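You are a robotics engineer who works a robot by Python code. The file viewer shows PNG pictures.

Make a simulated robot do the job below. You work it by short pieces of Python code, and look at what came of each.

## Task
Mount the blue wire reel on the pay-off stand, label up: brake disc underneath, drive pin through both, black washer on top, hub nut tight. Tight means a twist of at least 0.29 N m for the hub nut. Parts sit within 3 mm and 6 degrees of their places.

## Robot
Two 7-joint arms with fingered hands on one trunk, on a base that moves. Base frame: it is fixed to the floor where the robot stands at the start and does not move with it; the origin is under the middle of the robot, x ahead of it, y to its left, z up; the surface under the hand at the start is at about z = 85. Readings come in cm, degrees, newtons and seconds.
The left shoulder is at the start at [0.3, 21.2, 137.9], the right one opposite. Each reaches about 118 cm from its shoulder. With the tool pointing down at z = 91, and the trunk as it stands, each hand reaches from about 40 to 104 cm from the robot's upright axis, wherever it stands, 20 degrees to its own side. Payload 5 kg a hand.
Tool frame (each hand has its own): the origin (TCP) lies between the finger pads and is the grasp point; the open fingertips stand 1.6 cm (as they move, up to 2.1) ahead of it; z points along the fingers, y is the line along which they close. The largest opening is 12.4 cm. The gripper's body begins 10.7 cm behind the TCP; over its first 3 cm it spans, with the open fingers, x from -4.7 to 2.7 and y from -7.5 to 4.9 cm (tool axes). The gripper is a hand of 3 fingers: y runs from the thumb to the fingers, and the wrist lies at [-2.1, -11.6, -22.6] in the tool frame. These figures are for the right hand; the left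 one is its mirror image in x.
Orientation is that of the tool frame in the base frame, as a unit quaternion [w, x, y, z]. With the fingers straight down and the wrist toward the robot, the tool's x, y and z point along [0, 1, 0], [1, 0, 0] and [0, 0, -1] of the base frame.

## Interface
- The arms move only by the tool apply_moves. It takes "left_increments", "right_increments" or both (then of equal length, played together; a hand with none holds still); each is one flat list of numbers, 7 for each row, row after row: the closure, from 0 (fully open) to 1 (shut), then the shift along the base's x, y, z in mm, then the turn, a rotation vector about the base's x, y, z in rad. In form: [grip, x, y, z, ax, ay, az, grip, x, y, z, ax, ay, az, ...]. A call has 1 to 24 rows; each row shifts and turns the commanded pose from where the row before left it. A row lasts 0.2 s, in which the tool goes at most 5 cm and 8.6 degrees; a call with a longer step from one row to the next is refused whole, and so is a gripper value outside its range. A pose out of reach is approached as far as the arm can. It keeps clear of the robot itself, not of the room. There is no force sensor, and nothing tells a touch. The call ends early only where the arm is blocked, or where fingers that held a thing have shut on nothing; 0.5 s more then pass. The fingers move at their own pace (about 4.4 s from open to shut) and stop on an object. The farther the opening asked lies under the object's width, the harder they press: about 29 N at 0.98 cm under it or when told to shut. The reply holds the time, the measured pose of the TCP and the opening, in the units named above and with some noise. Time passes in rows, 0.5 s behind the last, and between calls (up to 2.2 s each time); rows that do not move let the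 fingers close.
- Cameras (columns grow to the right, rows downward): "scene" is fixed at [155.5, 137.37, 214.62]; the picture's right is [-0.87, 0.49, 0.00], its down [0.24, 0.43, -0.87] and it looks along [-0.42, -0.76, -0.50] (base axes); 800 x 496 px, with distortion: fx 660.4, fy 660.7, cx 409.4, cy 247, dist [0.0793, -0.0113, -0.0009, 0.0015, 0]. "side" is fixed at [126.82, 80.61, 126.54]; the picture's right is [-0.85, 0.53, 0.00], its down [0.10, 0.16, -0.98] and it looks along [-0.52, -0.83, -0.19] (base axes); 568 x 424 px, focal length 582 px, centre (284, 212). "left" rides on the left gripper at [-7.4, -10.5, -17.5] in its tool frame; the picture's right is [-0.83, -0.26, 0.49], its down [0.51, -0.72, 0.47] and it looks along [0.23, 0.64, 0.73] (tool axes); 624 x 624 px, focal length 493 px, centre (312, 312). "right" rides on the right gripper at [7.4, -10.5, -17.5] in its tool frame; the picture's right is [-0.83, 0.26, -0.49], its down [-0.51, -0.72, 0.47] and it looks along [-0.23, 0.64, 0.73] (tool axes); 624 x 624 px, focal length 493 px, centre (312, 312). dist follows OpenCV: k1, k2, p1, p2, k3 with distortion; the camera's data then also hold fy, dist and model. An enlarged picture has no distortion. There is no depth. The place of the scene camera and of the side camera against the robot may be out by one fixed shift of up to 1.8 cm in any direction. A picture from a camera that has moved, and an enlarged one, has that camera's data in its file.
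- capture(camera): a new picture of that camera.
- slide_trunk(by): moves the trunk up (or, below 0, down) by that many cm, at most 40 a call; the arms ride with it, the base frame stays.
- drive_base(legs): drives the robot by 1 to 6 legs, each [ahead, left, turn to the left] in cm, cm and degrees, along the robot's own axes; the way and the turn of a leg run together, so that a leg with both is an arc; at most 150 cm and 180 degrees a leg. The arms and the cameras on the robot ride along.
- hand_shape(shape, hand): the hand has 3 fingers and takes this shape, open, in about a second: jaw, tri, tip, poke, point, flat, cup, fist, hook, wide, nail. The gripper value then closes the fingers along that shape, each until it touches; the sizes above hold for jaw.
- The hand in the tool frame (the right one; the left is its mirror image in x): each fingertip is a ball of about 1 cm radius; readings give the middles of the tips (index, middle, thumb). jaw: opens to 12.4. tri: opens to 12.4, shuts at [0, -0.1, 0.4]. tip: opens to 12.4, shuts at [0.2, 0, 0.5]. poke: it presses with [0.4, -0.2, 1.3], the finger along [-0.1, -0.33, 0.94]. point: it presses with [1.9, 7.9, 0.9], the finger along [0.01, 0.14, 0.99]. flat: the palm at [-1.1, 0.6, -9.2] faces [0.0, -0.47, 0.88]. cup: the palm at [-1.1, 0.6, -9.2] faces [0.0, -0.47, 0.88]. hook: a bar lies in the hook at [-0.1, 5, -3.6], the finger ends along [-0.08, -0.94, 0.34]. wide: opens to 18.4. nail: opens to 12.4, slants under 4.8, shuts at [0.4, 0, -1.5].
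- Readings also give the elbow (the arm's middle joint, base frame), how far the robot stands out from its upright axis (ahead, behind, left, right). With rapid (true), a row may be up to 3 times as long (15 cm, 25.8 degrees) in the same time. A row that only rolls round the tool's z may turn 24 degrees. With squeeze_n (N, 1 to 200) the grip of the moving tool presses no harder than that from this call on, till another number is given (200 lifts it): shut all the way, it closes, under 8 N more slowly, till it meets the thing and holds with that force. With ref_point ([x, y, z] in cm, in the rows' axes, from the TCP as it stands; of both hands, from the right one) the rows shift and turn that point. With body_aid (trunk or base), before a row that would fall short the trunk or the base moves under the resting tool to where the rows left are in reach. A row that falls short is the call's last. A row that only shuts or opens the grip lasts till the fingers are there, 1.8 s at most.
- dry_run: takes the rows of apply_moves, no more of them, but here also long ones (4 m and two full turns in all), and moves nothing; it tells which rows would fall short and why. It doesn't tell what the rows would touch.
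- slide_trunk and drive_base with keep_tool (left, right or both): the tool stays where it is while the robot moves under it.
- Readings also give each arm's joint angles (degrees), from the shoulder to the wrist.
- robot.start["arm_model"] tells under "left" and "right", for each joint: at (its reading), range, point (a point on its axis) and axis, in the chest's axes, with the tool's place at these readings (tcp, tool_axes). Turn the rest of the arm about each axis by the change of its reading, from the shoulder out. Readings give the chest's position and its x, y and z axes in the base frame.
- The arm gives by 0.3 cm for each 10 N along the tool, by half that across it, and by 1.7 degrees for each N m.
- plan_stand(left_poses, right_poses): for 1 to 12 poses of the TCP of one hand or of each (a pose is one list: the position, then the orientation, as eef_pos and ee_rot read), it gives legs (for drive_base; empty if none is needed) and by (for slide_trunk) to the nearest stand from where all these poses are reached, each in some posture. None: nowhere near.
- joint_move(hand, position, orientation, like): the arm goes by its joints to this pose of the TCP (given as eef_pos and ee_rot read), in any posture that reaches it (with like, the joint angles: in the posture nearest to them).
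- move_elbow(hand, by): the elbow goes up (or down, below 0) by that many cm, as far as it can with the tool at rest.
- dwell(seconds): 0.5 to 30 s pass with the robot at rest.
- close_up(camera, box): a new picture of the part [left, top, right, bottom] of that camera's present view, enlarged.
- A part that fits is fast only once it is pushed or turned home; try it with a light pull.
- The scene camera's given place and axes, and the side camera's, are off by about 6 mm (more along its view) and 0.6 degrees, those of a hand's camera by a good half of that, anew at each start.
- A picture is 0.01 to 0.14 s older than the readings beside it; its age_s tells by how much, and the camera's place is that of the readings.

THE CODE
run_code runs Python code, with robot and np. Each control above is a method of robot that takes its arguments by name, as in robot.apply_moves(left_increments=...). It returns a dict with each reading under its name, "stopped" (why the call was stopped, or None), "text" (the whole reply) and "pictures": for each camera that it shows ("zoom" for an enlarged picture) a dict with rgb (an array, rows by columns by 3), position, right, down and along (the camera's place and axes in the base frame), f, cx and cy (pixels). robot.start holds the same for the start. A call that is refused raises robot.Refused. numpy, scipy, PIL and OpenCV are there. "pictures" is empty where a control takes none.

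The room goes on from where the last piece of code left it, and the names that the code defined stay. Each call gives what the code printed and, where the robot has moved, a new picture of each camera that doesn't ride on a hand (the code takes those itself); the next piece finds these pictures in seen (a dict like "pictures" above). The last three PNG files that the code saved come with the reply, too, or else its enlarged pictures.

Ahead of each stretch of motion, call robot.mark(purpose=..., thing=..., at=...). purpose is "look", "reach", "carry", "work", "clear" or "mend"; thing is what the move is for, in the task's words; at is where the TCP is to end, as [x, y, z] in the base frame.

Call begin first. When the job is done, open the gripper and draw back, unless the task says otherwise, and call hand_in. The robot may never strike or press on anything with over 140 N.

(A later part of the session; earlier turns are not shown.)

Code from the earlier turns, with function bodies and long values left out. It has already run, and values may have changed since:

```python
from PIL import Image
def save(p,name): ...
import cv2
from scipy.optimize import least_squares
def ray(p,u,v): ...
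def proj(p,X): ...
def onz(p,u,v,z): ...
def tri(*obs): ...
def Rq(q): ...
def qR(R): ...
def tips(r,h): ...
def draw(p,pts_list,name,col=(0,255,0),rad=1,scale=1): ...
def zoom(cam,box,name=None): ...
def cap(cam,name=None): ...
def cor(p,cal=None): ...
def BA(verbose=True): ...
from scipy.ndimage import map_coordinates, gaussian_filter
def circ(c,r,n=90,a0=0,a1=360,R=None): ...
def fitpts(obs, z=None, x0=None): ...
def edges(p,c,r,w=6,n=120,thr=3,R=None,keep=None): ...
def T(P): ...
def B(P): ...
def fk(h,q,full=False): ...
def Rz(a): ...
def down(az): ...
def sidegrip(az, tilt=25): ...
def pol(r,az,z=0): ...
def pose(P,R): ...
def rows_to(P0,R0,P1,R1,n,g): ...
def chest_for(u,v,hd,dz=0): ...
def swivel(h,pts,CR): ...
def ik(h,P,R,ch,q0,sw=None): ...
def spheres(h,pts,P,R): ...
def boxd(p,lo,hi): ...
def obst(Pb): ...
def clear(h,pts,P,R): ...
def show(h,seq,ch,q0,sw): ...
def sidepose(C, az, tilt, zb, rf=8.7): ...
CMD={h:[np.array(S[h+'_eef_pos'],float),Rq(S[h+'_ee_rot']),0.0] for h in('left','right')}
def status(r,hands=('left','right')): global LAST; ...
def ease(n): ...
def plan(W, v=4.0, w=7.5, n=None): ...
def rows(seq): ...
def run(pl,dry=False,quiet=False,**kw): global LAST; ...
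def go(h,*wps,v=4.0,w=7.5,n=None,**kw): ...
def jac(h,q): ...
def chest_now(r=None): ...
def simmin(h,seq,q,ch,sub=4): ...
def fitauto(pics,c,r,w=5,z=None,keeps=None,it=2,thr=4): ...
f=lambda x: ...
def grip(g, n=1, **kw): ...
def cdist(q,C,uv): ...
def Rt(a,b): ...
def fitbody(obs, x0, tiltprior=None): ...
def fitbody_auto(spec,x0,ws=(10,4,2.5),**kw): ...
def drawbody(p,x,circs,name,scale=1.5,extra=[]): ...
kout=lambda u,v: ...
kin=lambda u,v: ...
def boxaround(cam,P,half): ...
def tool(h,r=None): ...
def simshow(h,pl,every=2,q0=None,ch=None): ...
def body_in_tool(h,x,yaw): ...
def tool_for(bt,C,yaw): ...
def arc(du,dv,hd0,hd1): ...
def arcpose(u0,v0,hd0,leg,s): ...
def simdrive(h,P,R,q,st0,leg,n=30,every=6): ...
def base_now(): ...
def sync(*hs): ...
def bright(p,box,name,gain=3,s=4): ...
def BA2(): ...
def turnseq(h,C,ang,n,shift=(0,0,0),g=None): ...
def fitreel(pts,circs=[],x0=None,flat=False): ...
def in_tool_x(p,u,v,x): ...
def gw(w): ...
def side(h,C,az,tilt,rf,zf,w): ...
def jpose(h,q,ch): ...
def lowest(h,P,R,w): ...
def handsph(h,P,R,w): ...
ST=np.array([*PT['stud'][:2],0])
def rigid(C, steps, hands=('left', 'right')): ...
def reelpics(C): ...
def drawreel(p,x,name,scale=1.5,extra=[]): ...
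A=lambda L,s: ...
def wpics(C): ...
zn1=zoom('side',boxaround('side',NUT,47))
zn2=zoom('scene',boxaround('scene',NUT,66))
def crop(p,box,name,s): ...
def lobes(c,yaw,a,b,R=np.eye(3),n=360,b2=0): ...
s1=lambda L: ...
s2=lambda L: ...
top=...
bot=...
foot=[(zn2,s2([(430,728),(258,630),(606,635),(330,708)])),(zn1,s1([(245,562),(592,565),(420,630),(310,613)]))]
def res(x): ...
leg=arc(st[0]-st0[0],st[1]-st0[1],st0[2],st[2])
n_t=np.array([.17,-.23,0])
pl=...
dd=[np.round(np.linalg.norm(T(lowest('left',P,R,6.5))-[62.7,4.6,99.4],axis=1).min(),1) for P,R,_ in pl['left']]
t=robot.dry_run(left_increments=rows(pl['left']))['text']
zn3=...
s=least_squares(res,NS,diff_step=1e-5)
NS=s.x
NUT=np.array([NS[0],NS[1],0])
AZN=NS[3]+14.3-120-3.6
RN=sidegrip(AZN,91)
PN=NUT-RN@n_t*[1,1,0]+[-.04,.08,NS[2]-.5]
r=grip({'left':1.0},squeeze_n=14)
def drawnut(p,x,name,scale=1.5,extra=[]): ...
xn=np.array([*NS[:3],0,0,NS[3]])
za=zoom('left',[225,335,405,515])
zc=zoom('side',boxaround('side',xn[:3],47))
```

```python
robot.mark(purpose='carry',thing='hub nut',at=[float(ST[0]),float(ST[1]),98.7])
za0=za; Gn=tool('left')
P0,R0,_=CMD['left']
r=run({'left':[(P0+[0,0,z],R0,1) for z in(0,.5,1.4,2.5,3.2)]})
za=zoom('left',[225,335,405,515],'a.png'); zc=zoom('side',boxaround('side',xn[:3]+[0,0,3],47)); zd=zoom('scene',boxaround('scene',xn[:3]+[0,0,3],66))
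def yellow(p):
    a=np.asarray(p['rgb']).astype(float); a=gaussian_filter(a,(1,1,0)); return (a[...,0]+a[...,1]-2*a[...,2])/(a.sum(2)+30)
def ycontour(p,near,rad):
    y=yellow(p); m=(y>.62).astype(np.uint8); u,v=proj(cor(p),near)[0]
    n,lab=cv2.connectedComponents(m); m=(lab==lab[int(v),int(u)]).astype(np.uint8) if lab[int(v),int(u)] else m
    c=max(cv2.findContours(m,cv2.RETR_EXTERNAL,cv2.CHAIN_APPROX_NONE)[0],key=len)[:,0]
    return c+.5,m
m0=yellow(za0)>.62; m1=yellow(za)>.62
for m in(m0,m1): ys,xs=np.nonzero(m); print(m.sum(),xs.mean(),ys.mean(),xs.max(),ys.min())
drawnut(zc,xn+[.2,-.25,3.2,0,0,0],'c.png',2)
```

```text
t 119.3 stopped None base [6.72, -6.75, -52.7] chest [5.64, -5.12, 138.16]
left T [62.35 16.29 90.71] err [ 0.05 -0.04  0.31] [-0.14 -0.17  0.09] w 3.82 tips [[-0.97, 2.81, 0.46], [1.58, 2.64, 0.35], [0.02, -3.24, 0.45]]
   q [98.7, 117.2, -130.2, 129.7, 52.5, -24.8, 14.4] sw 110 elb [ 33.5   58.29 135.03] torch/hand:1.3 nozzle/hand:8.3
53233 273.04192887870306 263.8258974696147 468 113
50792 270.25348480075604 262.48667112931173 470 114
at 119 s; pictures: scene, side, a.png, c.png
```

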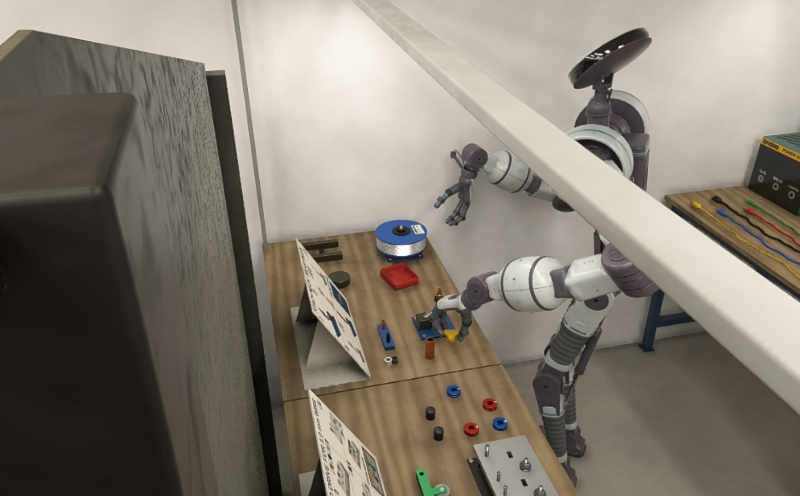

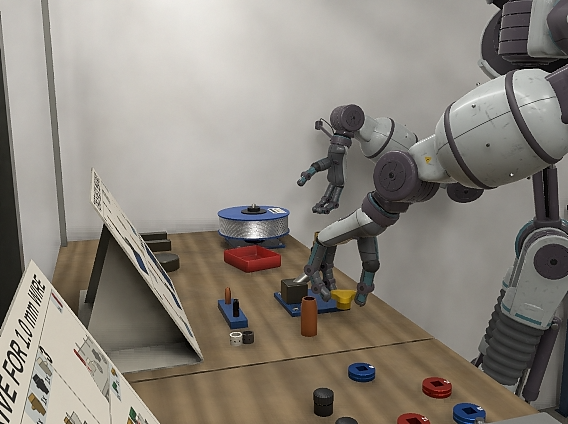

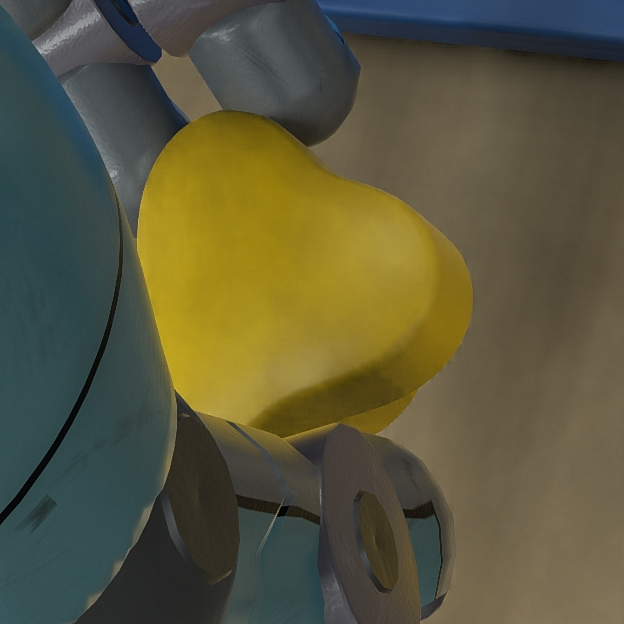

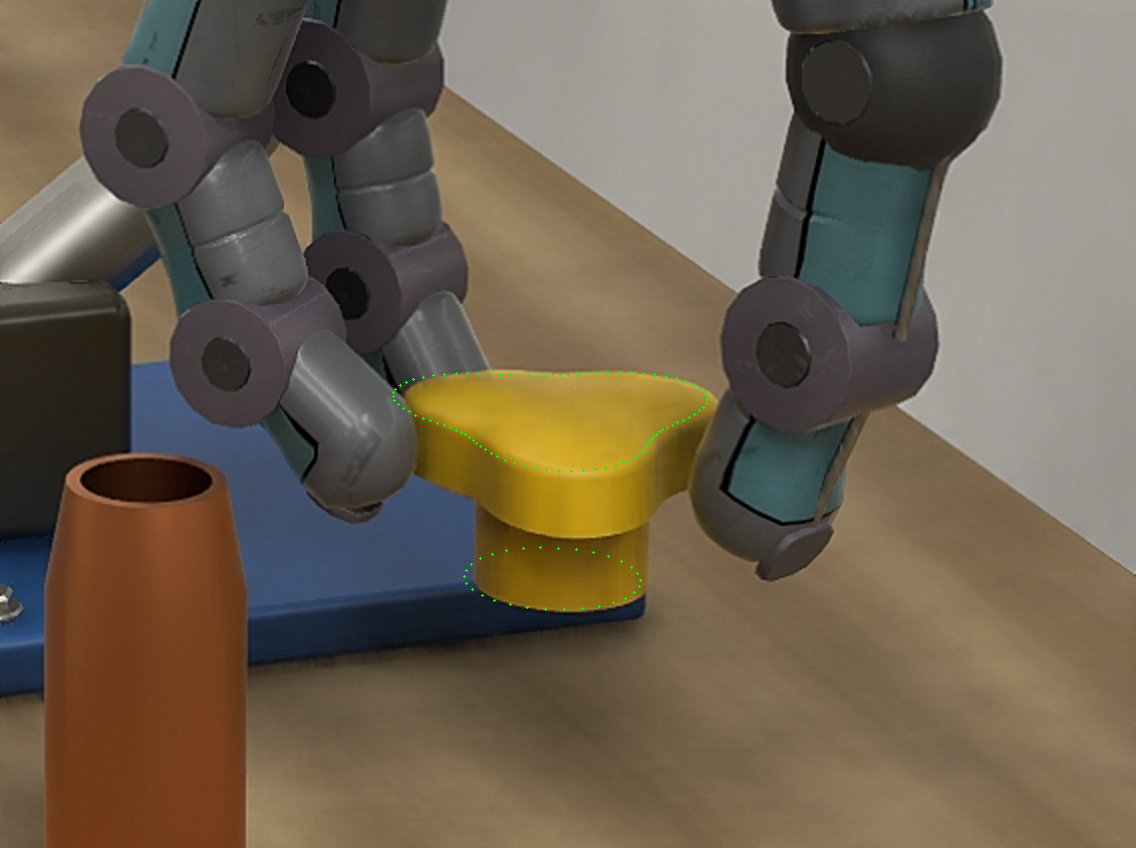

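```python
NH=2.55; NT=1.03
def fitnut(top,bot,foot,x0,tp=.01):
    def res(x):
        R=Rt(x[3],x[4]); o=[]
        for L,f in[(top,lambda:lobes(x[:3],x[5],NS[4],NS[5],R)),(bot,lambda:lobes(x[:3]-R[:,2]*NT,x[5],NS[4]+.04,NS[5],R)),(foot,lambda:circ(x[:3]-R[:,2]*NH,1.3,360,R=R))]:
            for p,uv in L: o+=list(cdist(0,proj(cor(p),f()),uv)/p['f']*np.linalg.norm(p['position']-x[:3]))
        return np.array(o+[x[3]*tp,x[4]*tp])
    def jc(x):
        f0=res(x); return np.stack([(res(x+np.eye(6)[i]*1e-3)-f0)/1e-3 for i in range(6)],1)
    s=least_squares(res,np.array(x0,float),jac=jc); return s.x,np.abs(s.fun).mean()
xn,e=fitnut([(za,[(232,110),(170,142),(137,235),(160,340),(280,127),(375,187)]),(zc,A([(500,370),(640,373),(570,375),(580,474)],2))],[(za,[(473,298),(440,372),(340,425)]),(zc,A([(578,538),(440,483),(675,495)],2))],[(za,[(395,421)]),(zc,A([(475,578),(647,580),(562,612)],2))],xn+[.1,-.2,3.2,0,0,0],tp=.03); print(xn,e)
bt=body_in_tool('left',xn,xn[5]); print(bt)
AZ1=18; YN=xn[5]+AZ1-AZN
P1,R1=tool_for(bt,ST+[0,0,96.46+NH+.7-.25],YN); P0,R0,_=CMD['left']
pl=plan({'left':[(P0+B([1,-.3,7]),R0,1),(B([70,9,104]),Rz(2)@R0,1),(B([70.5,-8,104.5]),Rz(17)@R0,1),(B([67,-30,103]),Rz(48)@R0,1),(P1+B([.3,1.5,1.3]),Rz(-3)@R1,1),(P1,R1,1)]},v=4)
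Q=simshow('left',pl,3)
sv=list(CMD['left']); CMD['left']=list(pl['left'][-1]); simshow('left',{'left':turnseq('left',ST,-240,16)},2,Q[-1]); CMD['left']=sv
t=robot.dry_run(left_increments=rows(pl['left']))['text']; print(t)
dm=min(np.linalg.norm(a-b)-ra-rb for l in pl['left'] for a,ra in handsph('left',*l[:2],4) for b,rb in handsph('right',*CMD['right'][:2],8.3)); print(dm)
if t.startswith('every') and dm>3:
    r=run(pl)
    C=ST+[0,0,96.46+NH+.7]; xn=np.array([*C,0,0,YN])
    za=zoom('left',[225,335,445,555]); zc=zoom('side',boxaround('side',C-[0,0,1.5],47)); zd=zoom('scene',boxaround('scene',C,66))
    drawnut(za,xn,'a.png',extra=[circ(ST+[0,0,95.47],1.8),circ(ST+[0,0,94.47],3.6)]); drawnut(zd,xn,'b.png',2); drawnut(zc,xn,'c.png',2)
```

```text
[64.38  0.55 90.83 -2.32 -1.48 63.04] 0.07640383999269172
(array([ 0.01, -0.17, -0.12]), array([[ 0.78, -0.63, -0.01],
       [-0.63, -0.78, -0.03],
       [ 0.01,  0.02, -1.  ]]))
2 [64. 16. 98.] [  93.  119. -115.  134.   65.  -31.    8.] sw 105 [ 32.  58. 138.] torch/hand:7.5 nozzle/hand:15.1
5 [ 70.   8. 104.] [  98.  108. -108.  131.   65.  -41.   22.] sw 98 [ 41.  55. 136.] torch/hand:12.9 nozzle/hand:22.4
8 [ 71.  -4. 104.] [ 101.   91. -112.  133.   46.  -53.   58.] sw 98 [ 53.  48. 137.] torch/hand:13.3 poster/hand:27.2
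11 [ 70. -15. 104.] [ 100.   71. -111.  131.   40.  -70.   87.] sw 100 [ 64.  34. 138.] torch/hand:17.3 tray/hand:24.0
14 [ 68. -27. 103.] [  97.   50. -107.  123.   44.  -87.  110.] sw 99 [ 69.  18. 137.] tray/hand:22.8 torch/fore:23.3
17 [ 65. -38. 102.] [  93.   32. -102.  108.   52.  -98.  124.] sw 97 [ 69.   3. 135.] wall/cam:17.2 tray/hand:21.9
20 [ 63. -45.  99.] [  90.   21. -100.   95.   56. -102.  132.] sw 95 [ 66.  -6. 132.] wall/cam:8.5 tray/hand:21.5
1 [ 63. -45.  99.] [  92.   25. -103.  100.   51.  -92.  118.] sw 97 [ 67.  -3. 133.] wall/cam:11.5 tray/hand:21.8
3 [ 63. -45.  99.] [  94.   32. -107.  105.   46.  -70.   91.] sw 100 [ 69.   3. 135.] wall/hand:17.8 table/hand:22.1
5 [ 63. -45.  99.] [  97.   36. -110.  103.   56.  -45.   55.] sw 104 [ 69.   6. 137.] wall/hand:16.8 table/hand:22.1
7 [ 63. -45.  99.] [ 100.   35. -114.   95.   96.  -33.   -8.] sw 108 [ 69.   6. 139.] wall/hand:16.4 table/hand:22.1
9 [ 63. -45.  99.] [  91.   32. -101.   83.  119.  -53.  -60.] sw 98 [ 68.   3. 133.] wall/hand:16.7 table/hand:22.1
11 [ 63. -45.  99.] [ 89.  25. -98.  71. 124. -77. -92.] sw 96 [ 67.  -3. 132.] wall/wrist:15.8 table/hand:22.1
13 [ 63. -45.  99.] [  90.   17. -100.   62.  121.  -95. -121.] sw 97 [ 64.  -9. 132.] wall/wrist:9.7 tray/hand:21.9
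15 [ 63. -45.  99.] [  91.   13. -102.   61.  116. -102. -136.] sw 99 [ 63. -12. 133.] wall/wrist:7.2 tray/hand:21.6
every row is in reach
left fingertips at the last pose, as now bent (base frame): [[52.6, -60.2, 99.0], [52.4, -57.7, 99.1], [46.6, -59.7, 99.2]]
9.542115338572145
t 124.8 stopped None base [6.72, -6.75, -52.7] chest [5.67, -5.12, 138.15]
left T [ 62.96 -45.51  99.5 ] err [ 0.01 -0.21  0.17] [-0.37 -0.16  0.03] w 3.84 tips [[-0.97, 2.81, 0.46], [1.59, 2.63, 0.46], [-0.07, -3.24, 0.25]]
   q [89.7, 21.3, -100.3, 94.9, 55.8, -101.6, 131.9] sw 95 elb [ 65.78  -5.86 132.11] wall/cam:8.4 tray/hand:21.7
at 125 s; pictures: scene, side, a.png, b.png, c.png
```

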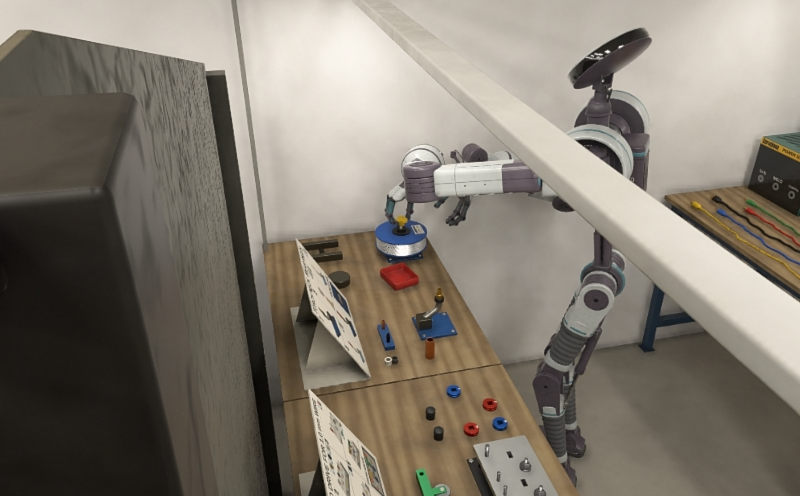

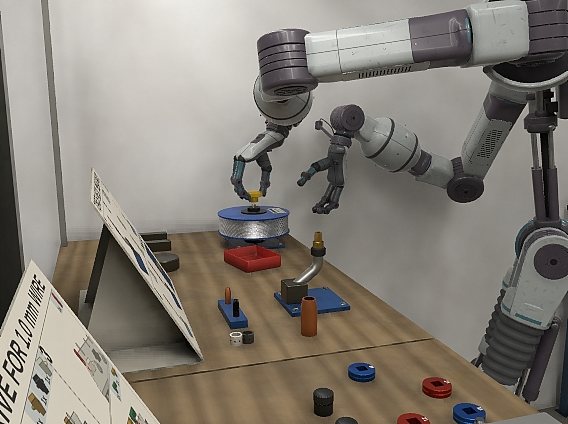

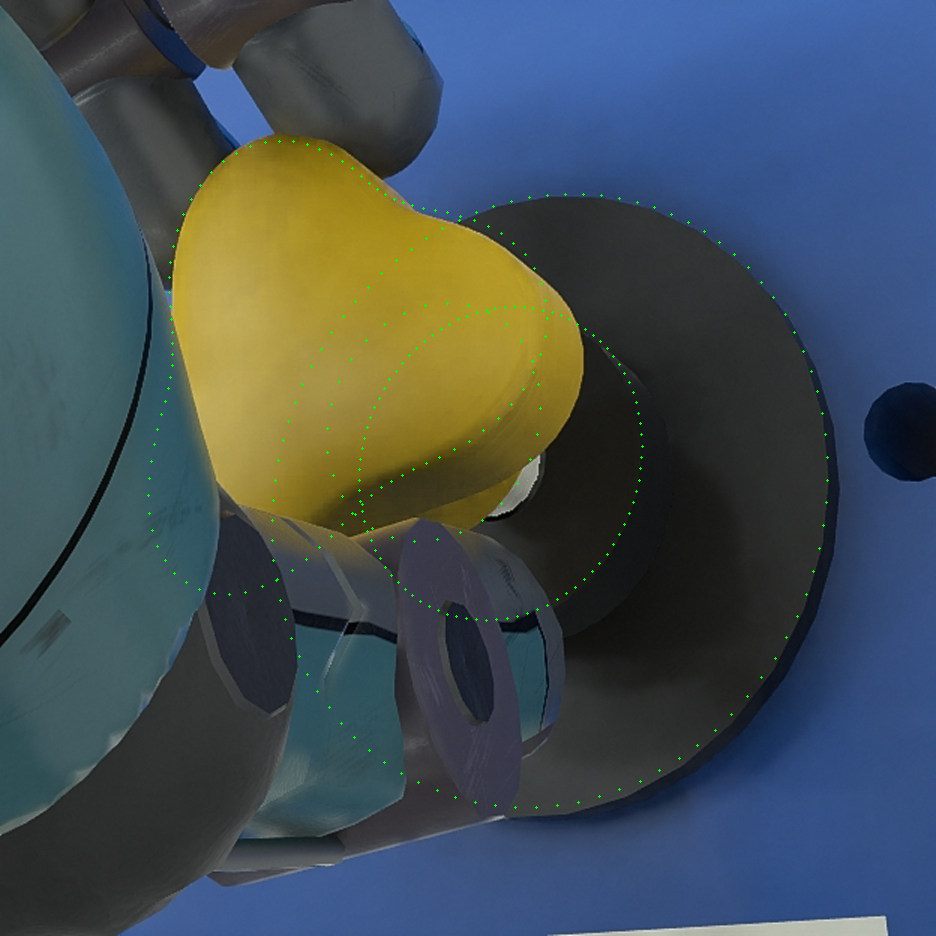

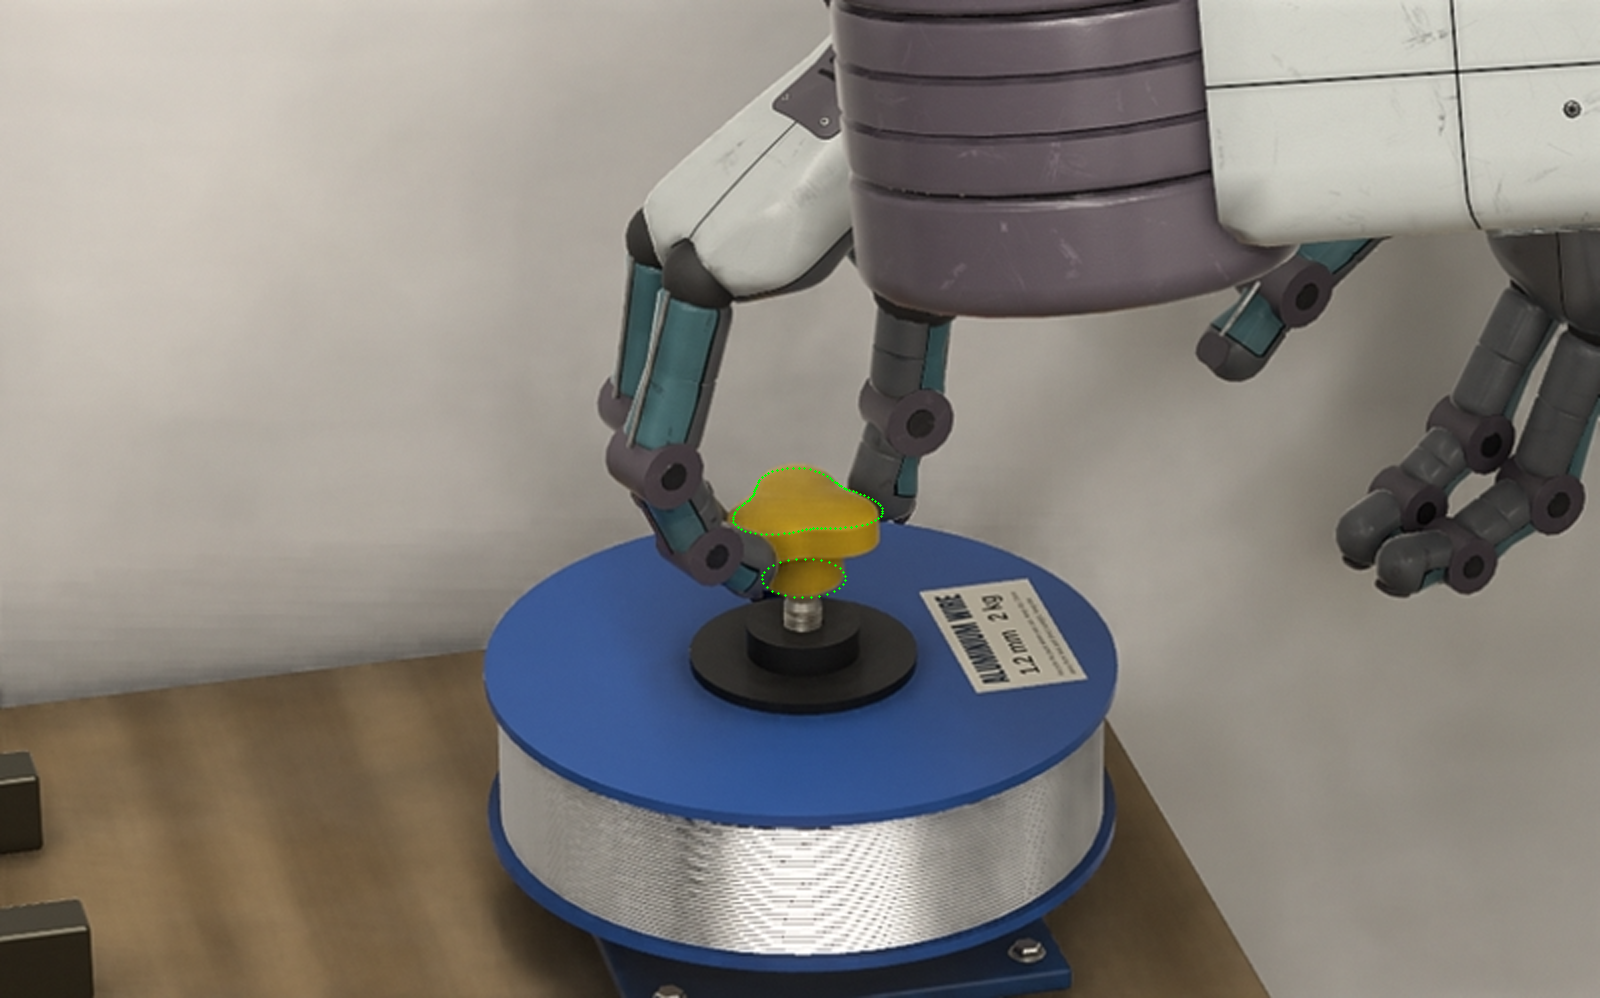

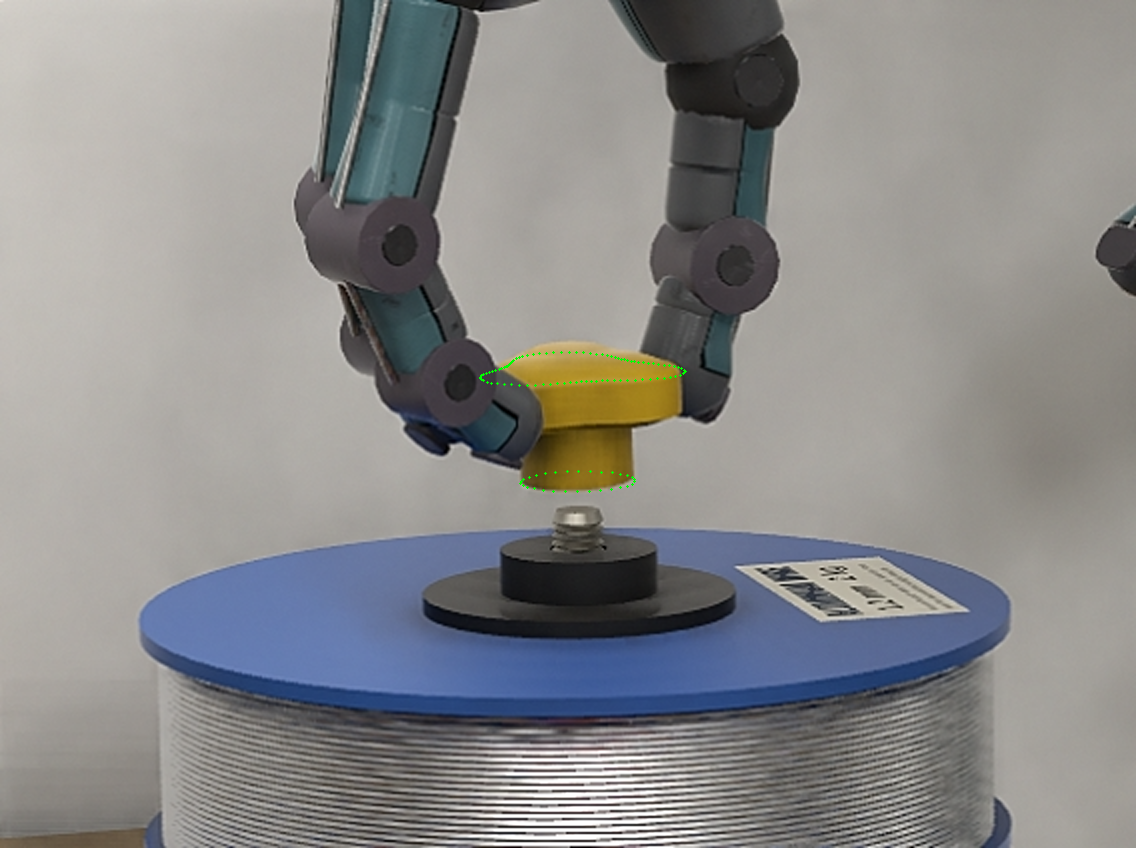

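```python
x0,e=fitnut([(za0,A([(345,163),(255,212),(206,345),(235,490),(420,187),(560,278)],1.5))],[(za0,A([(707,440),(660,548),(510,622)],1.5))],[(za0,A([(592,628)],1.5))],[64.6,.4,87.7,0,0,58],tp=1); print(x0,e)
o=cor(za0)['position']; x0[:3]=o+(x0[:3]-o)*(87.72-o[2])/(x0[2]-o[2])
btn=(Gn[1].T@(x0[:3]-Gn[0]),Gn[1].T@Rz(x0[5])); P,R=tool('left'); Rb=R@btn[1]; print('predicted',P+R@btn[0],Rb[:,2],np.degrees(np.arctan2(Rb[1,0],Rb[0,0])))
tl_=[(za,A([(287,134),(210,175),(173,285),(197,410),(345,155),(460,225)],1.5)),(zc,A([(575,342),(640,354),(683,378),(620,390)],2)),(zd,A([(797,463),(880,512),(830,531)],2))]
bl_=[(za,A([(583,360),(545,447),(420,510)],1.5)),(zc,A([(620,427),(560,427)],2)),(zd,A([(835,558)],2))]
fl_=[(za,A([(492,508)],1.5)),(zc,A([(521,478),(633,480),(577,491)],2)),(zd,A([(803,598),(843,578)],2))]
xn,e=fitnut(tl_,bl_,fl_,xn,tp=.003); print(xn,e,'foot',xn[:3]-Rt(xn[3],xn[4])[:,2]*NH,Rt(xn[3],xn[4])[:,2])
print('washer in this picture',fitpts([(za,A([(575,196),(832,480),(530,816),(760,690)],1.5))],z=94.47,x0=[49.6,-59.4,3.6]))
drawnut(za,xn,'a.png'); drawnut(zc,xn,'c.png',2)
```

```text
[64.61  0.19 87.23 -0.    0.   61.37] 0.07533954697312735
predicted [ 49.68 -59.71  99.73] [0.04 0.01 1.  ] 131.0221798295068
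[ 49.6  -59.43  99.75  -4.37   0.91 131.13] 0.06166662650491026 foot [ 49.56 -59.62  97.2 ] [0.02 0.08 1.  ]
washer in this picture (array([ 49.53, -59.43,   3.63]), np.float64(0.007526584378843908))
at 125 s; pictures: a.png, c.png
```

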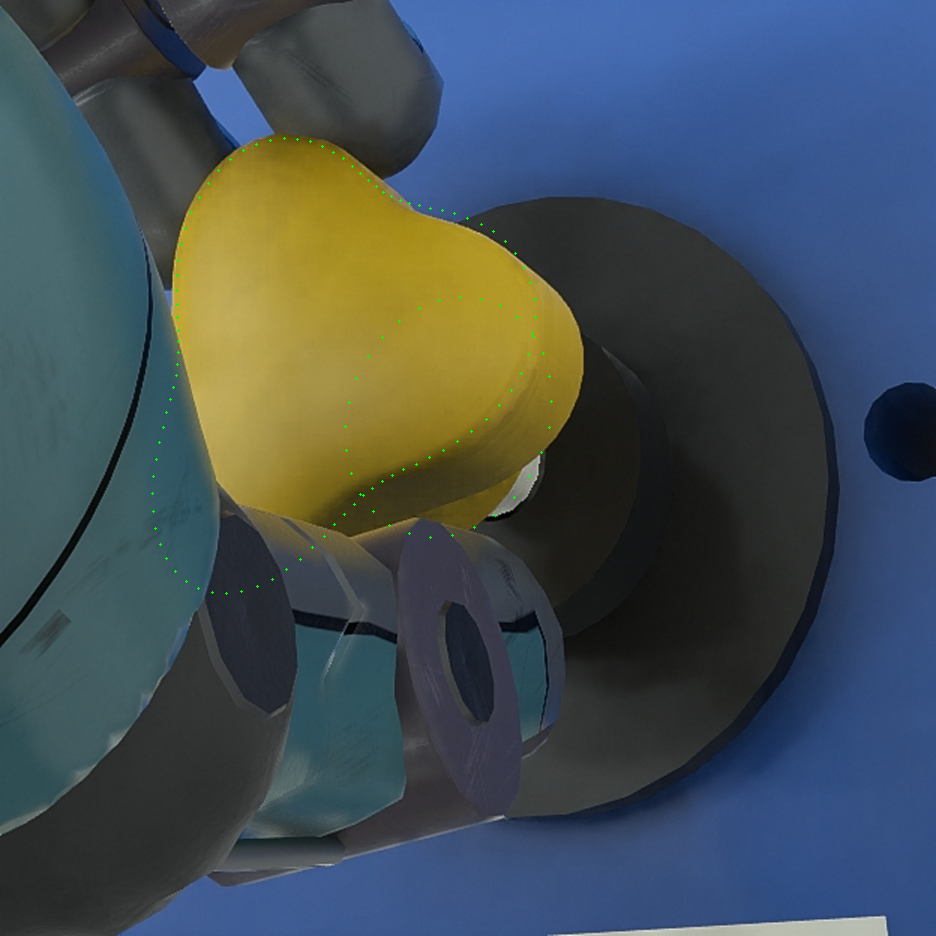

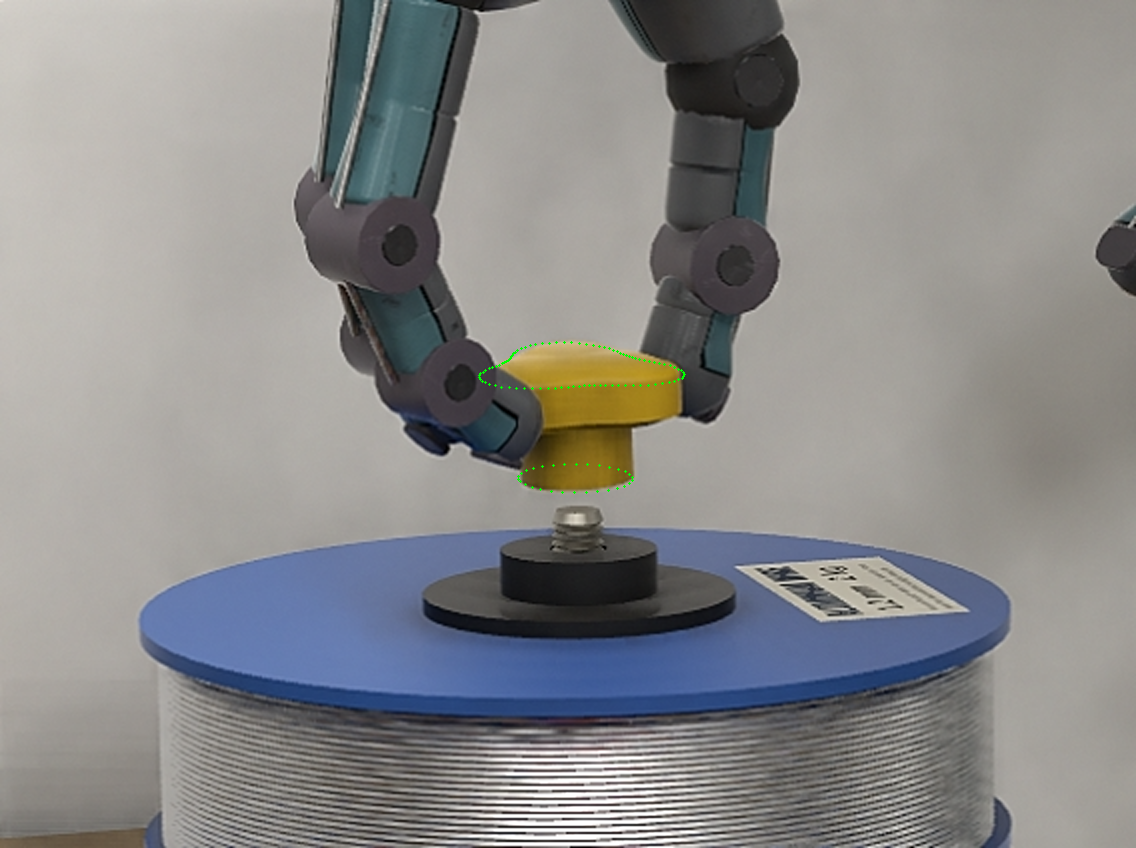

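```python
def outline(p,keep,step,thr=None):
    a=gaussian_filter(np.asarray(p['rgb']).astype(float),(.7,.7,0)); y=(a[...,0]+a[...,1])/2-a[...,2]; sat=yellow(p)
    m=((sat>.55)&(y>35)).astype(np.uint8); m=cv2.morphologyEx(m,cv2.MORPH_CLOSE,np.ones((5,5),np.uint8))
    c=max(cv2.findContours(m,cv2.RETR_EXTERNAL,cv2.CHAIN_APPROX_NONE)[0],key=lambda c:cv2.contourArea(c)*keep(*c[:,0].mean(0),True))[:,0].astype(float); out=[]; n=len(c); s=np.arange(-5,5.01,.25)
    for i in range(0,n,step):
        if not keep(*c[i]): continue
        t=c[(i+4)%n]-c[i-4]; t/=np.linalg.norm(t); nn=np.array([-t[1],t[0]]); P=c[i]+s[:,None]*nn
        v=np.stack([map_coordinates(a[...,k_],[P[:,1],P[:,0]],order=1) for k_ in range(3)],1); g=np.linalg.norm(v[4:]-v[:-4],axis=1); j=np.argmax(g)
        if 0<j<len(g)-1: out.append(P[j+2]+.5)
    return np.array(out)
TT=np.linspace(0,2*np.pi,120,endpoint=False)
def nutrings(x,sh):
    # x: foot centre, tilt, yaw ; sh: a,b3,b6,b9,neck r,neck h,side top,edge scale,edge h,dome
    R=Rt(x[3],x[4])@Rz(x[5]); r=sh[0]+sh[1]*np.cos(3*TT)+sh[2]*np.cos(6*TT)+sh[3]*np.cos(9*TT); L=[]
    mk=lambda rr,z: x[:3]+np.stack([rr*np.cos(TT),rr*np.sin(TT),z+0*TT],1)@R.T
    L+=[mk(sh[4],z) for z in np.linspace(0,sh[5],7)]+[mk(r,z) for z in np.linspace(sh[5],sh[6],8)]
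    L+=[mk(r*sh[7]*k_,sh[6]+sh[8]+sh[9]*(1-k_**2)) for k_ in(1,.7,.4)]
    return L
def silres(obs,x,sh):
    L=nutrings(x,sh); o=[]
    for q,uv,w in obs:
        D=np.array([[cv2.pointPolygonTest(pg,(float(u),float(v)),True) for u,v in uv] for pg in[proj(q,r_).astype(np.float32) for r_ in L]])
        o+=list(D.max(0)/q['f']*np.linalg.norm(q['position']-x[:3])*w)
    return np.array(o)
def lsq(f,x0,h):
    h=np.array(h)
    return least_squares(f,np.array(x0,float),jac=lambda x:np.stack([(f(x+np.eye(len(x))[i]*h[i])-f(x-np.eye(len(x))[i]*h[i]))/(2*h[i]) for i in range(len(x))],1),loss='soft_l1',f_scale=.02,max_nfev=25)
o1=outline(zn1,lambda u,v,c=False:190<u<380 and 180<v<330,6); o2=outline(zn2,lambda u,v,c=False:345<u<460 and 225<v<320,4)
o3=outline(zn3,lambda u,v,c=False:c or (v<410 and u>160) or (u>340 and v<470),10)
o0=outline(za0,lambda u,v,c=False:c or (v<235) or (u>385 and v<428),10)
q1,q2,q3,q0=cor(zn1),cor(zn2),cor(zn3),cor(za0)
def f(y):
    sh=y[:10]; z=85.18
    return np.concatenate([silres([(q1,o1,1)],np.array([y[10],y[11],z,0,0,y[12]]),sh),silres([(q2,o2,.6)],np.array([y[13],y[14],z,0,0,y[12]]),sh),silres([(q3,o3,1)],np.array([y[15],y[16],z,0,0,y[12]]),sh),silres([(q0,o0,1)],np.array([y[17],y[18],z,0,0,y[19]]),sh),[(sh[9]-.15)*.05,(sh[7]-.92)*.1]])
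s=lsq(f,[2.15,.43,0,0,1.3,1.5,2.4,.92,.15,.15,64.5,.5,58,64.5,.5,64.45,.7,64.6,.4,60],[.01]*12+[.2]+[.01]*6+[.2]); print(s.x,np.abs(s.fun).mean(),[len(o) for o in(o1,o2,o3,o0)]); SH=s.x[:10]
btn=(Gn[1].T@(np.array([s.x[17],s.x[18],85.18])-Gn[0]),Gn[1].T@Rz(s.x[19])); P,R=tool('left'); Rb=R@btn[1]; print('predicted',P+R@btn[0],Rb[:,2]*57.3,np.degrees(np.arctan2(Rb[1,0],Rb[0,0])))
oa=outline(za,lambda u,v,c=False:c or (v<200) or (u>320 and v<348),8); oc=outline(zc,lambda u,v,c=False:c or u>275 or v<180 or v>233,3)
qa,qc=cor(za),cor(zc)
s=lsq(lambda x:silres([(qa,oa,1),(qc,oc,.7)],x,SH),[*(P+R@btn[0]),0,0,131],[.01]*3+[.2]*3); xn=s.x; print(xn,np.abs(s.fun).mean(),Rt(xn[3],xn[4])[:,2]*57.3)
L=nutrings(xn,SH); draw(qa,[L[0],L[7],L[14]],'a.png',scale=1.5); draw(qc,[L[0][::3],L[7][::2],L[14][::2]],'c.png',scale=2)
```

```text
[ 2.12  0.46 -0.01  0.    1.3   1.57  2.49  0.98  0.12  0.15 64.68  0.74 57.7  64.56  0.6  64.47  0.65 64.39  0.4  57.82] 0.09538216463719328 [61, 63, 89, 51]
predicted [ 49.58 -59.64  97.19] [ 2.52  0.84 57.24] 127.48285612611235
[ 49.49 -59.49  97.19  -2.23   3.88 126.82] 0.15421328243197543 [ 3.88  2.22 57.13]
at 125 s; pictures: a.png, c.png
```

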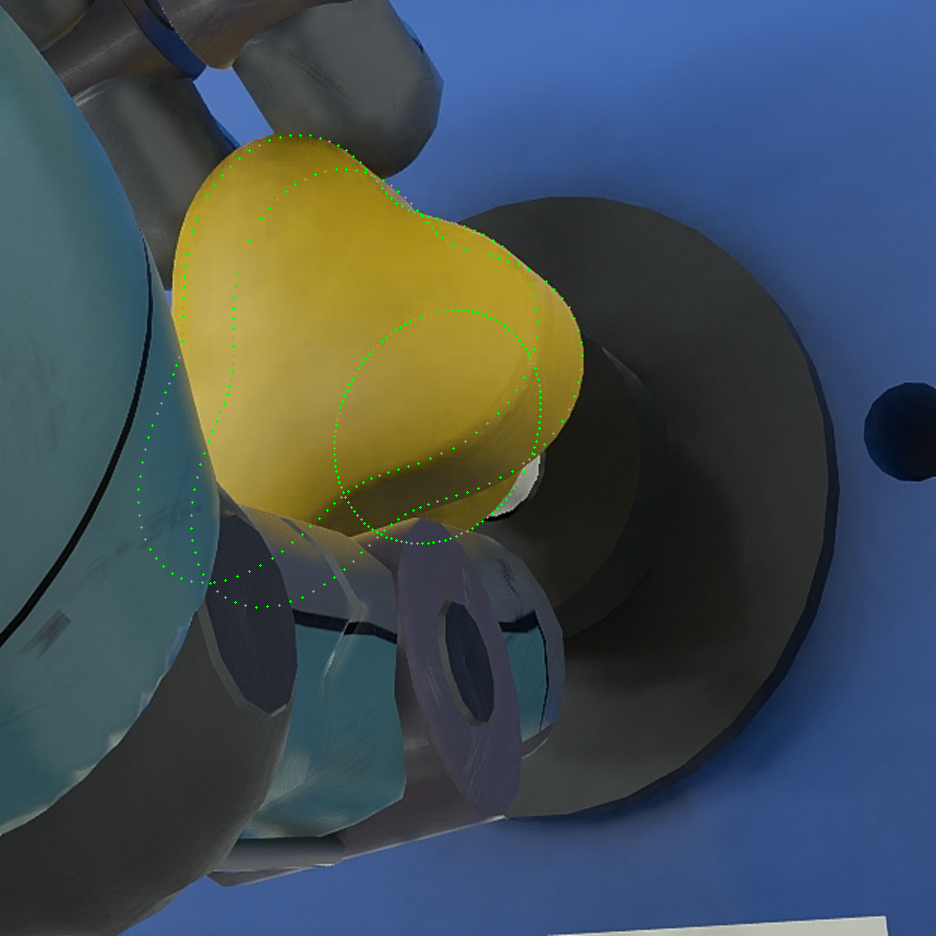

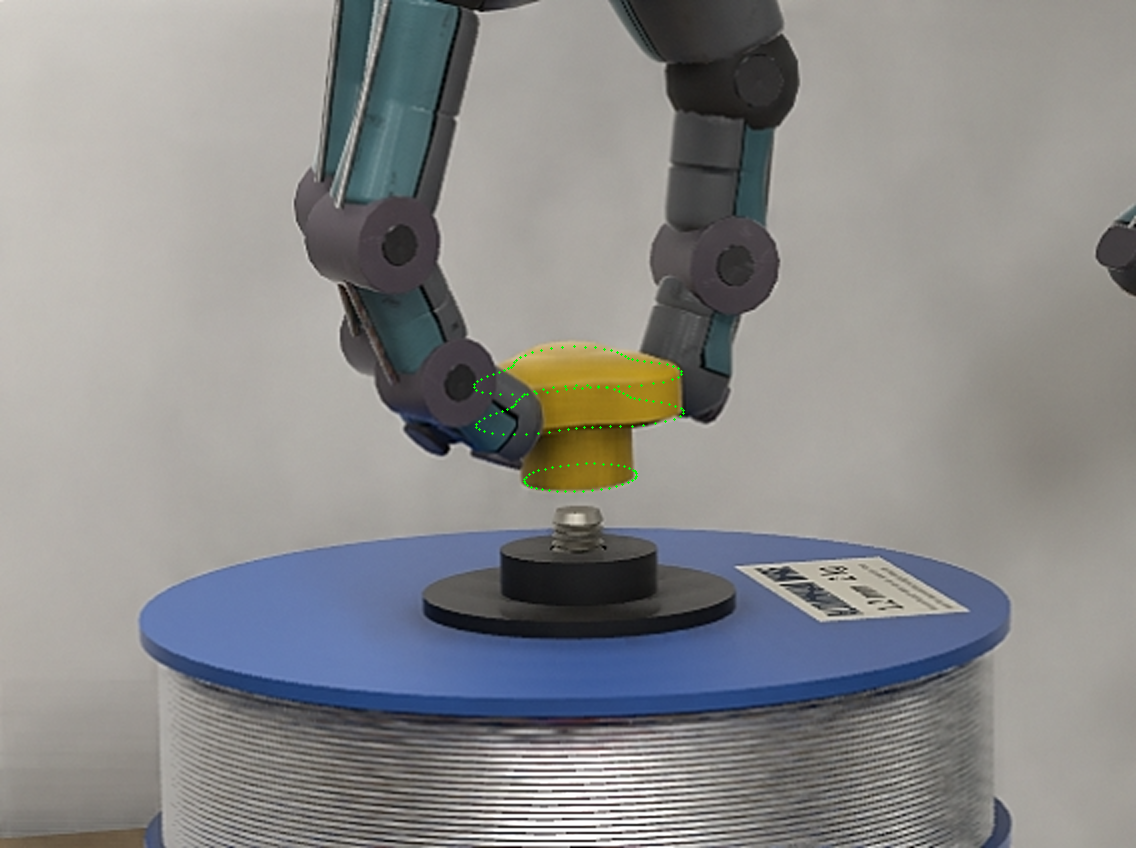

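```python
def showpts(p,uv,box,s):
    im=cv2.resize(np.ascontiguousarray(np.asarray(p['rgb']).astype(np.uint8)[box[1]:box[3],box[0]:box[2]]),(500,500),interpolation=cv2.INTER_CUBIC); k_=500/(box[2]-box[0])
    for u,v in uv: cv2.circle(im,(int((u-box[0])*k_),int((v-box[1])*k_)),2,(255,0,0),-1)
    return im
Image.fromarray(np.vstack([np.hstack([showpts(zn1,o1,[184,150,384,350],1),showpts(zn2,o2,[340,210,460,330],1),showpts(zn3,o3,[130,100,530,500],1)]),np.hstack([showpts(za0,o0,[100,70,500,470],1),showpts(za,oa,[80,50,420,390],1),showpts(zc,oc,[230,150,350,270],1)])])).save('a.png')
```

```text
at 125 s; pictures: a.png
```

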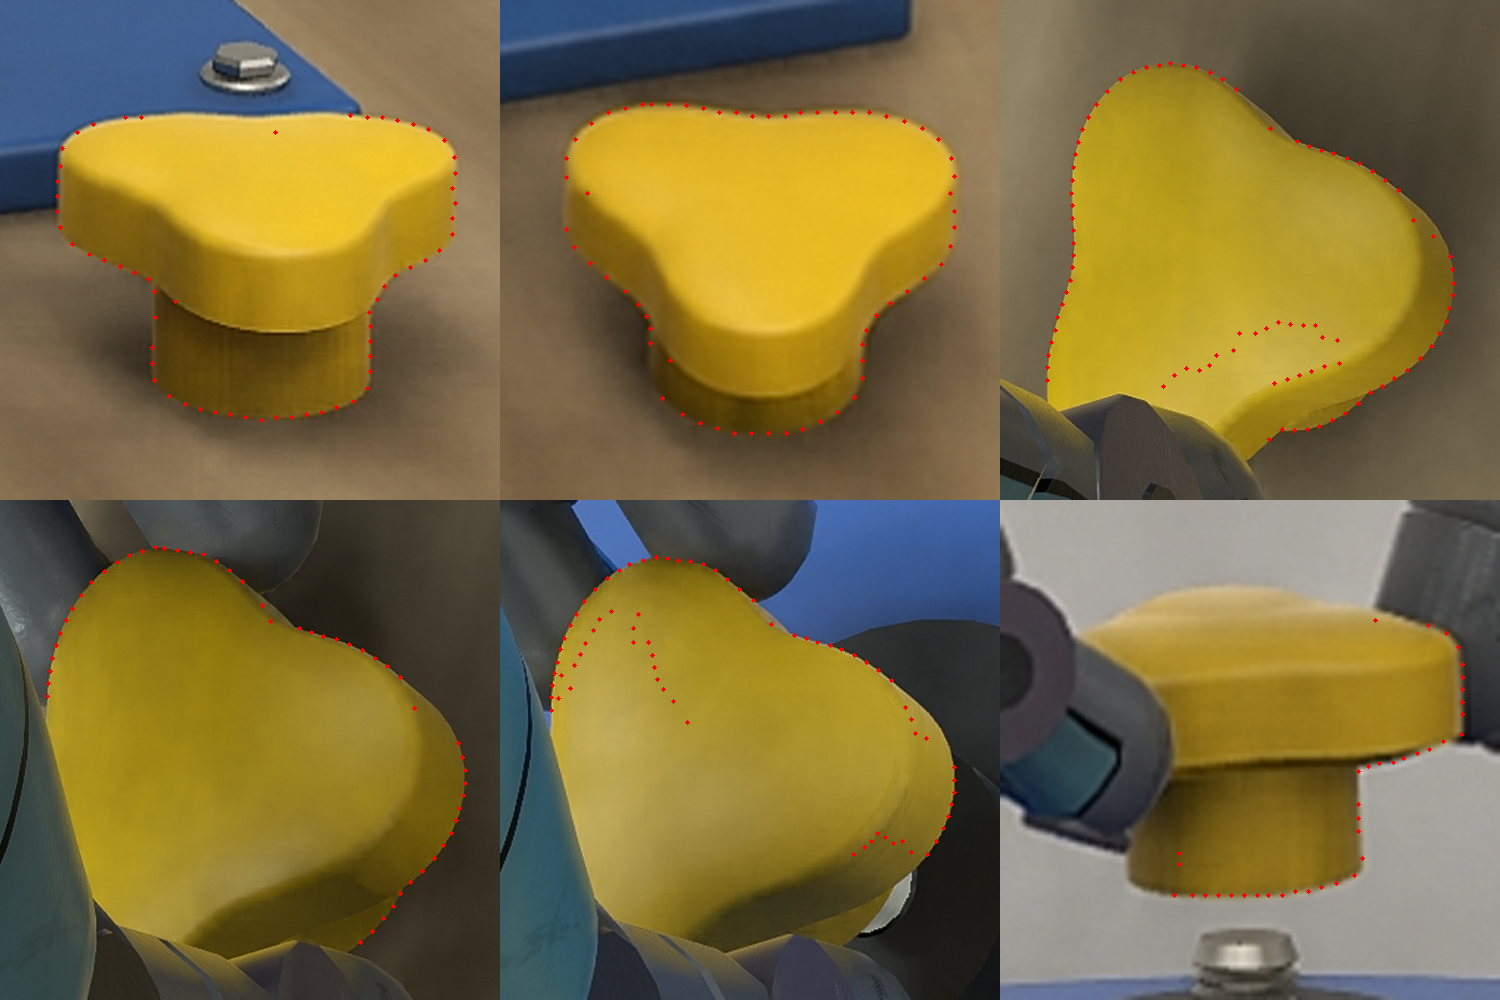

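```python
def nutrings(x,sh):
    R=Rt(x[3],x[4])@Rz(x[5]); r=sh[0]+sh[1]*np.cos(3*TT)+sh[2]*np.cos(6*TT); L=[]
    mk=lambda rr,z: x[:3]+np.stack([rr*np.cos(TT),rr*np.sin(TT),z+0*TT],1)@R.T
    L+=[mk(sh[4],z) for z in np.linspace(0,sh[5],7)]+[mk(r+sh[3]*t,sh[5]+(sh[6]-sh[5])*t) for t in np.linspace(0,1,8)]
    L+=[mk((r+sh[3])*sh[7]*k_,sh[6]+sh[8]+sh[9]*(1-k_**2)) for k_ in(1,.85,.7,.4)]
    return L
def siledges(p,x,sh,keep,step,w):
    q=cor(p); H,Wd=p['rgb'].shape[:2]; m=np.zeros((H*2,Wd*2),np.uint8)
    for r_ in nutrings(x,sh): cv2.fillPoly(m,[np.round(proj(q,r_)*2).astype(np.int32)],1)
    m=cv2.morphologyEx(m,cv2.MORPH_CLOSE,cv2.getStructuringElement(cv2.MORPH_ELLIPSE,(15,15)))
    c=max(cv2.findContours(m,cv2.RETR_EXTERNAL,cv2.CHAIN_APPROX_NONE)[0],key=len)[:,0]/2.; n=len(c); out=[]; s=np.arange(-w,w+.01,.25)
    a=gaussian_filter(np.asarray(p['rgb']).astype(float),(.7,.7,0))
    for i in range(0,n,step*2):
        if not keep(*c[i]): continue
        t=c[(i+10)%n]-c[i-10]; t/=np.linalg.norm(t); nn=np.array([-t[1],t[0]]); P=c[i]+s[:,None]*nn
        v=np.stack([map_coordinates(a[...,k_],[P[:,1]-.5,P[:,0]-.5],order=1) for k_ in range(3)],1); g=np.linalg.norm(v[4:]-v[:-4],axis=1); j=np.argmax(g)
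        if 0<j<len(g)-1 and g[j]>5: out.append(P[j+2])
    return np.array(out)
y=np.array([2.12,.45,0,0,1.3,1.55,2.45,.95,.12,.12,64.68,.74,57.7,64.56,.6,64.47,.65,64.39,.4,57.8,85.18,85.18]); al=lambda u,v:True
X_=lambda y:[np.array([y[10],y[11],85.18,0,0,y[12]]),np.array([y[13],y[14],85.18,0,0,y[12]]),np.array([y[15],y[16],y[20],0,0,y[12]]),np.array([y[17],y[18],y[21],0,0,y[19]])]
Xs=X_(y); O=[siledges(zn1,Xs[0],y,al,6,4),siledges(zn2,Xs[1],y,al,4,2.5),siledges(zn3,Xs[2],y,lambda u,v:v<405 or (u>340 and v<460),10,9),siledges(za0,Xs[3],y,lambda u,v:v<228 or (u>385 and v<425),10,10)]
f=lambda y:np.concatenate([silres([(q,o,w)],x,y[:10]) for q,o,w,x in zip((q1,q2,q3,q0),O,(1,.6,1,1),X_(y))]+[[(y[9]-.1)*.05,(y[7]-.93)*.1,(y[20]-85.18)*.3,(y[21]-85.18)*.3]])
s=lsq(f,y,[.01]*12+[.2]+[.01]*6+[.2,.01,.01]); y=s.x; print(y,np.abs(s.fun).mean()); SH=y[:10]
btn=(Gn[1].T@(X_(y)[3][:3]-Gn[0]),Gn[1].T@Rz(y[19])); P,R=tool('left'); Rb=R@btn[1]; print('predicted',P+R@btn[0],Rb[:,2]*57.3,np.degrees(np.arctan2(Rb[1,0],Rb[0,0])))
xn=np.array([*(P+R@btn[0]),-1,2,128])
for w in(8,4):
    oa=siledges(za,xn,SH,lambda u,v:v<195 or (u>320 and v<348),8,w); oc=siledges(zc,xn,SH,lambda u,v:u>275 or v<180 or v>233,3,w*.6)
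    s=lsq(lambda x:silres([(qa,oa,1),(qc,oc,.7)],x,SH),xn,[.01]*3+[.2]*3); xn=s.x; print(xn,np.abs(s.fun).mean(),Rt(xn[3],xn[4])[:,2]*57.3)
s=lsq(lambda x:silres([(qa,oa,1)],x,SH),xn,[.01]*3+[.2]*3); print('hand only',s.x,np.abs(s.fun).mean())
s=lsq(lambda x:np.append(silres([(qc,oc,1)],x,SH),[(x[1]-xn[1]),(x[5]-xn[5])*.1]),xn,[.01]*3+[.2]*3); print('side only',s.x,np.abs(s.fun).mean())
L=nutrings(xn,SH); draw(qa,[L[0],L[7],L[14],L[15]],'a.png',scale=1.5); draw(qc,[L[0][::3],L[7][::2],L[15][::2]],'c.png',scale=2)
```

```text
[ 2.14  0.45  0.    0.    1.3   1.59  2.44  0.97  0.17  0.1  64.68  0.74 57.76 64.56  0.59 64.44  0.68 64.35  0.43 57.45 85.23 85.25] 0.006483678363146354
predicted [ 49.55 -59.66  97.26] [ 2.52  0.84 57.24] 127.11044465990777
[ 49.53 -59.58  97.18  -2.19   2.63 129.28] 0.02758862737547802 [ 2.63  2.19 57.2 ]
[ 49.52 -59.55  97.18  -2.55   2.8  128.22] 0.017114411002736137 [ 2.8   2.55 57.17]
hand only [ 49.47 -59.7   97.36  -4.69   0.98 128.95] 0.015297309967496892
side only [ 49.51 -59.55  97.18  -2.58   3.4  128.14] 0.019806197588973572
at 125 s; pictures: a.png, c.png
```

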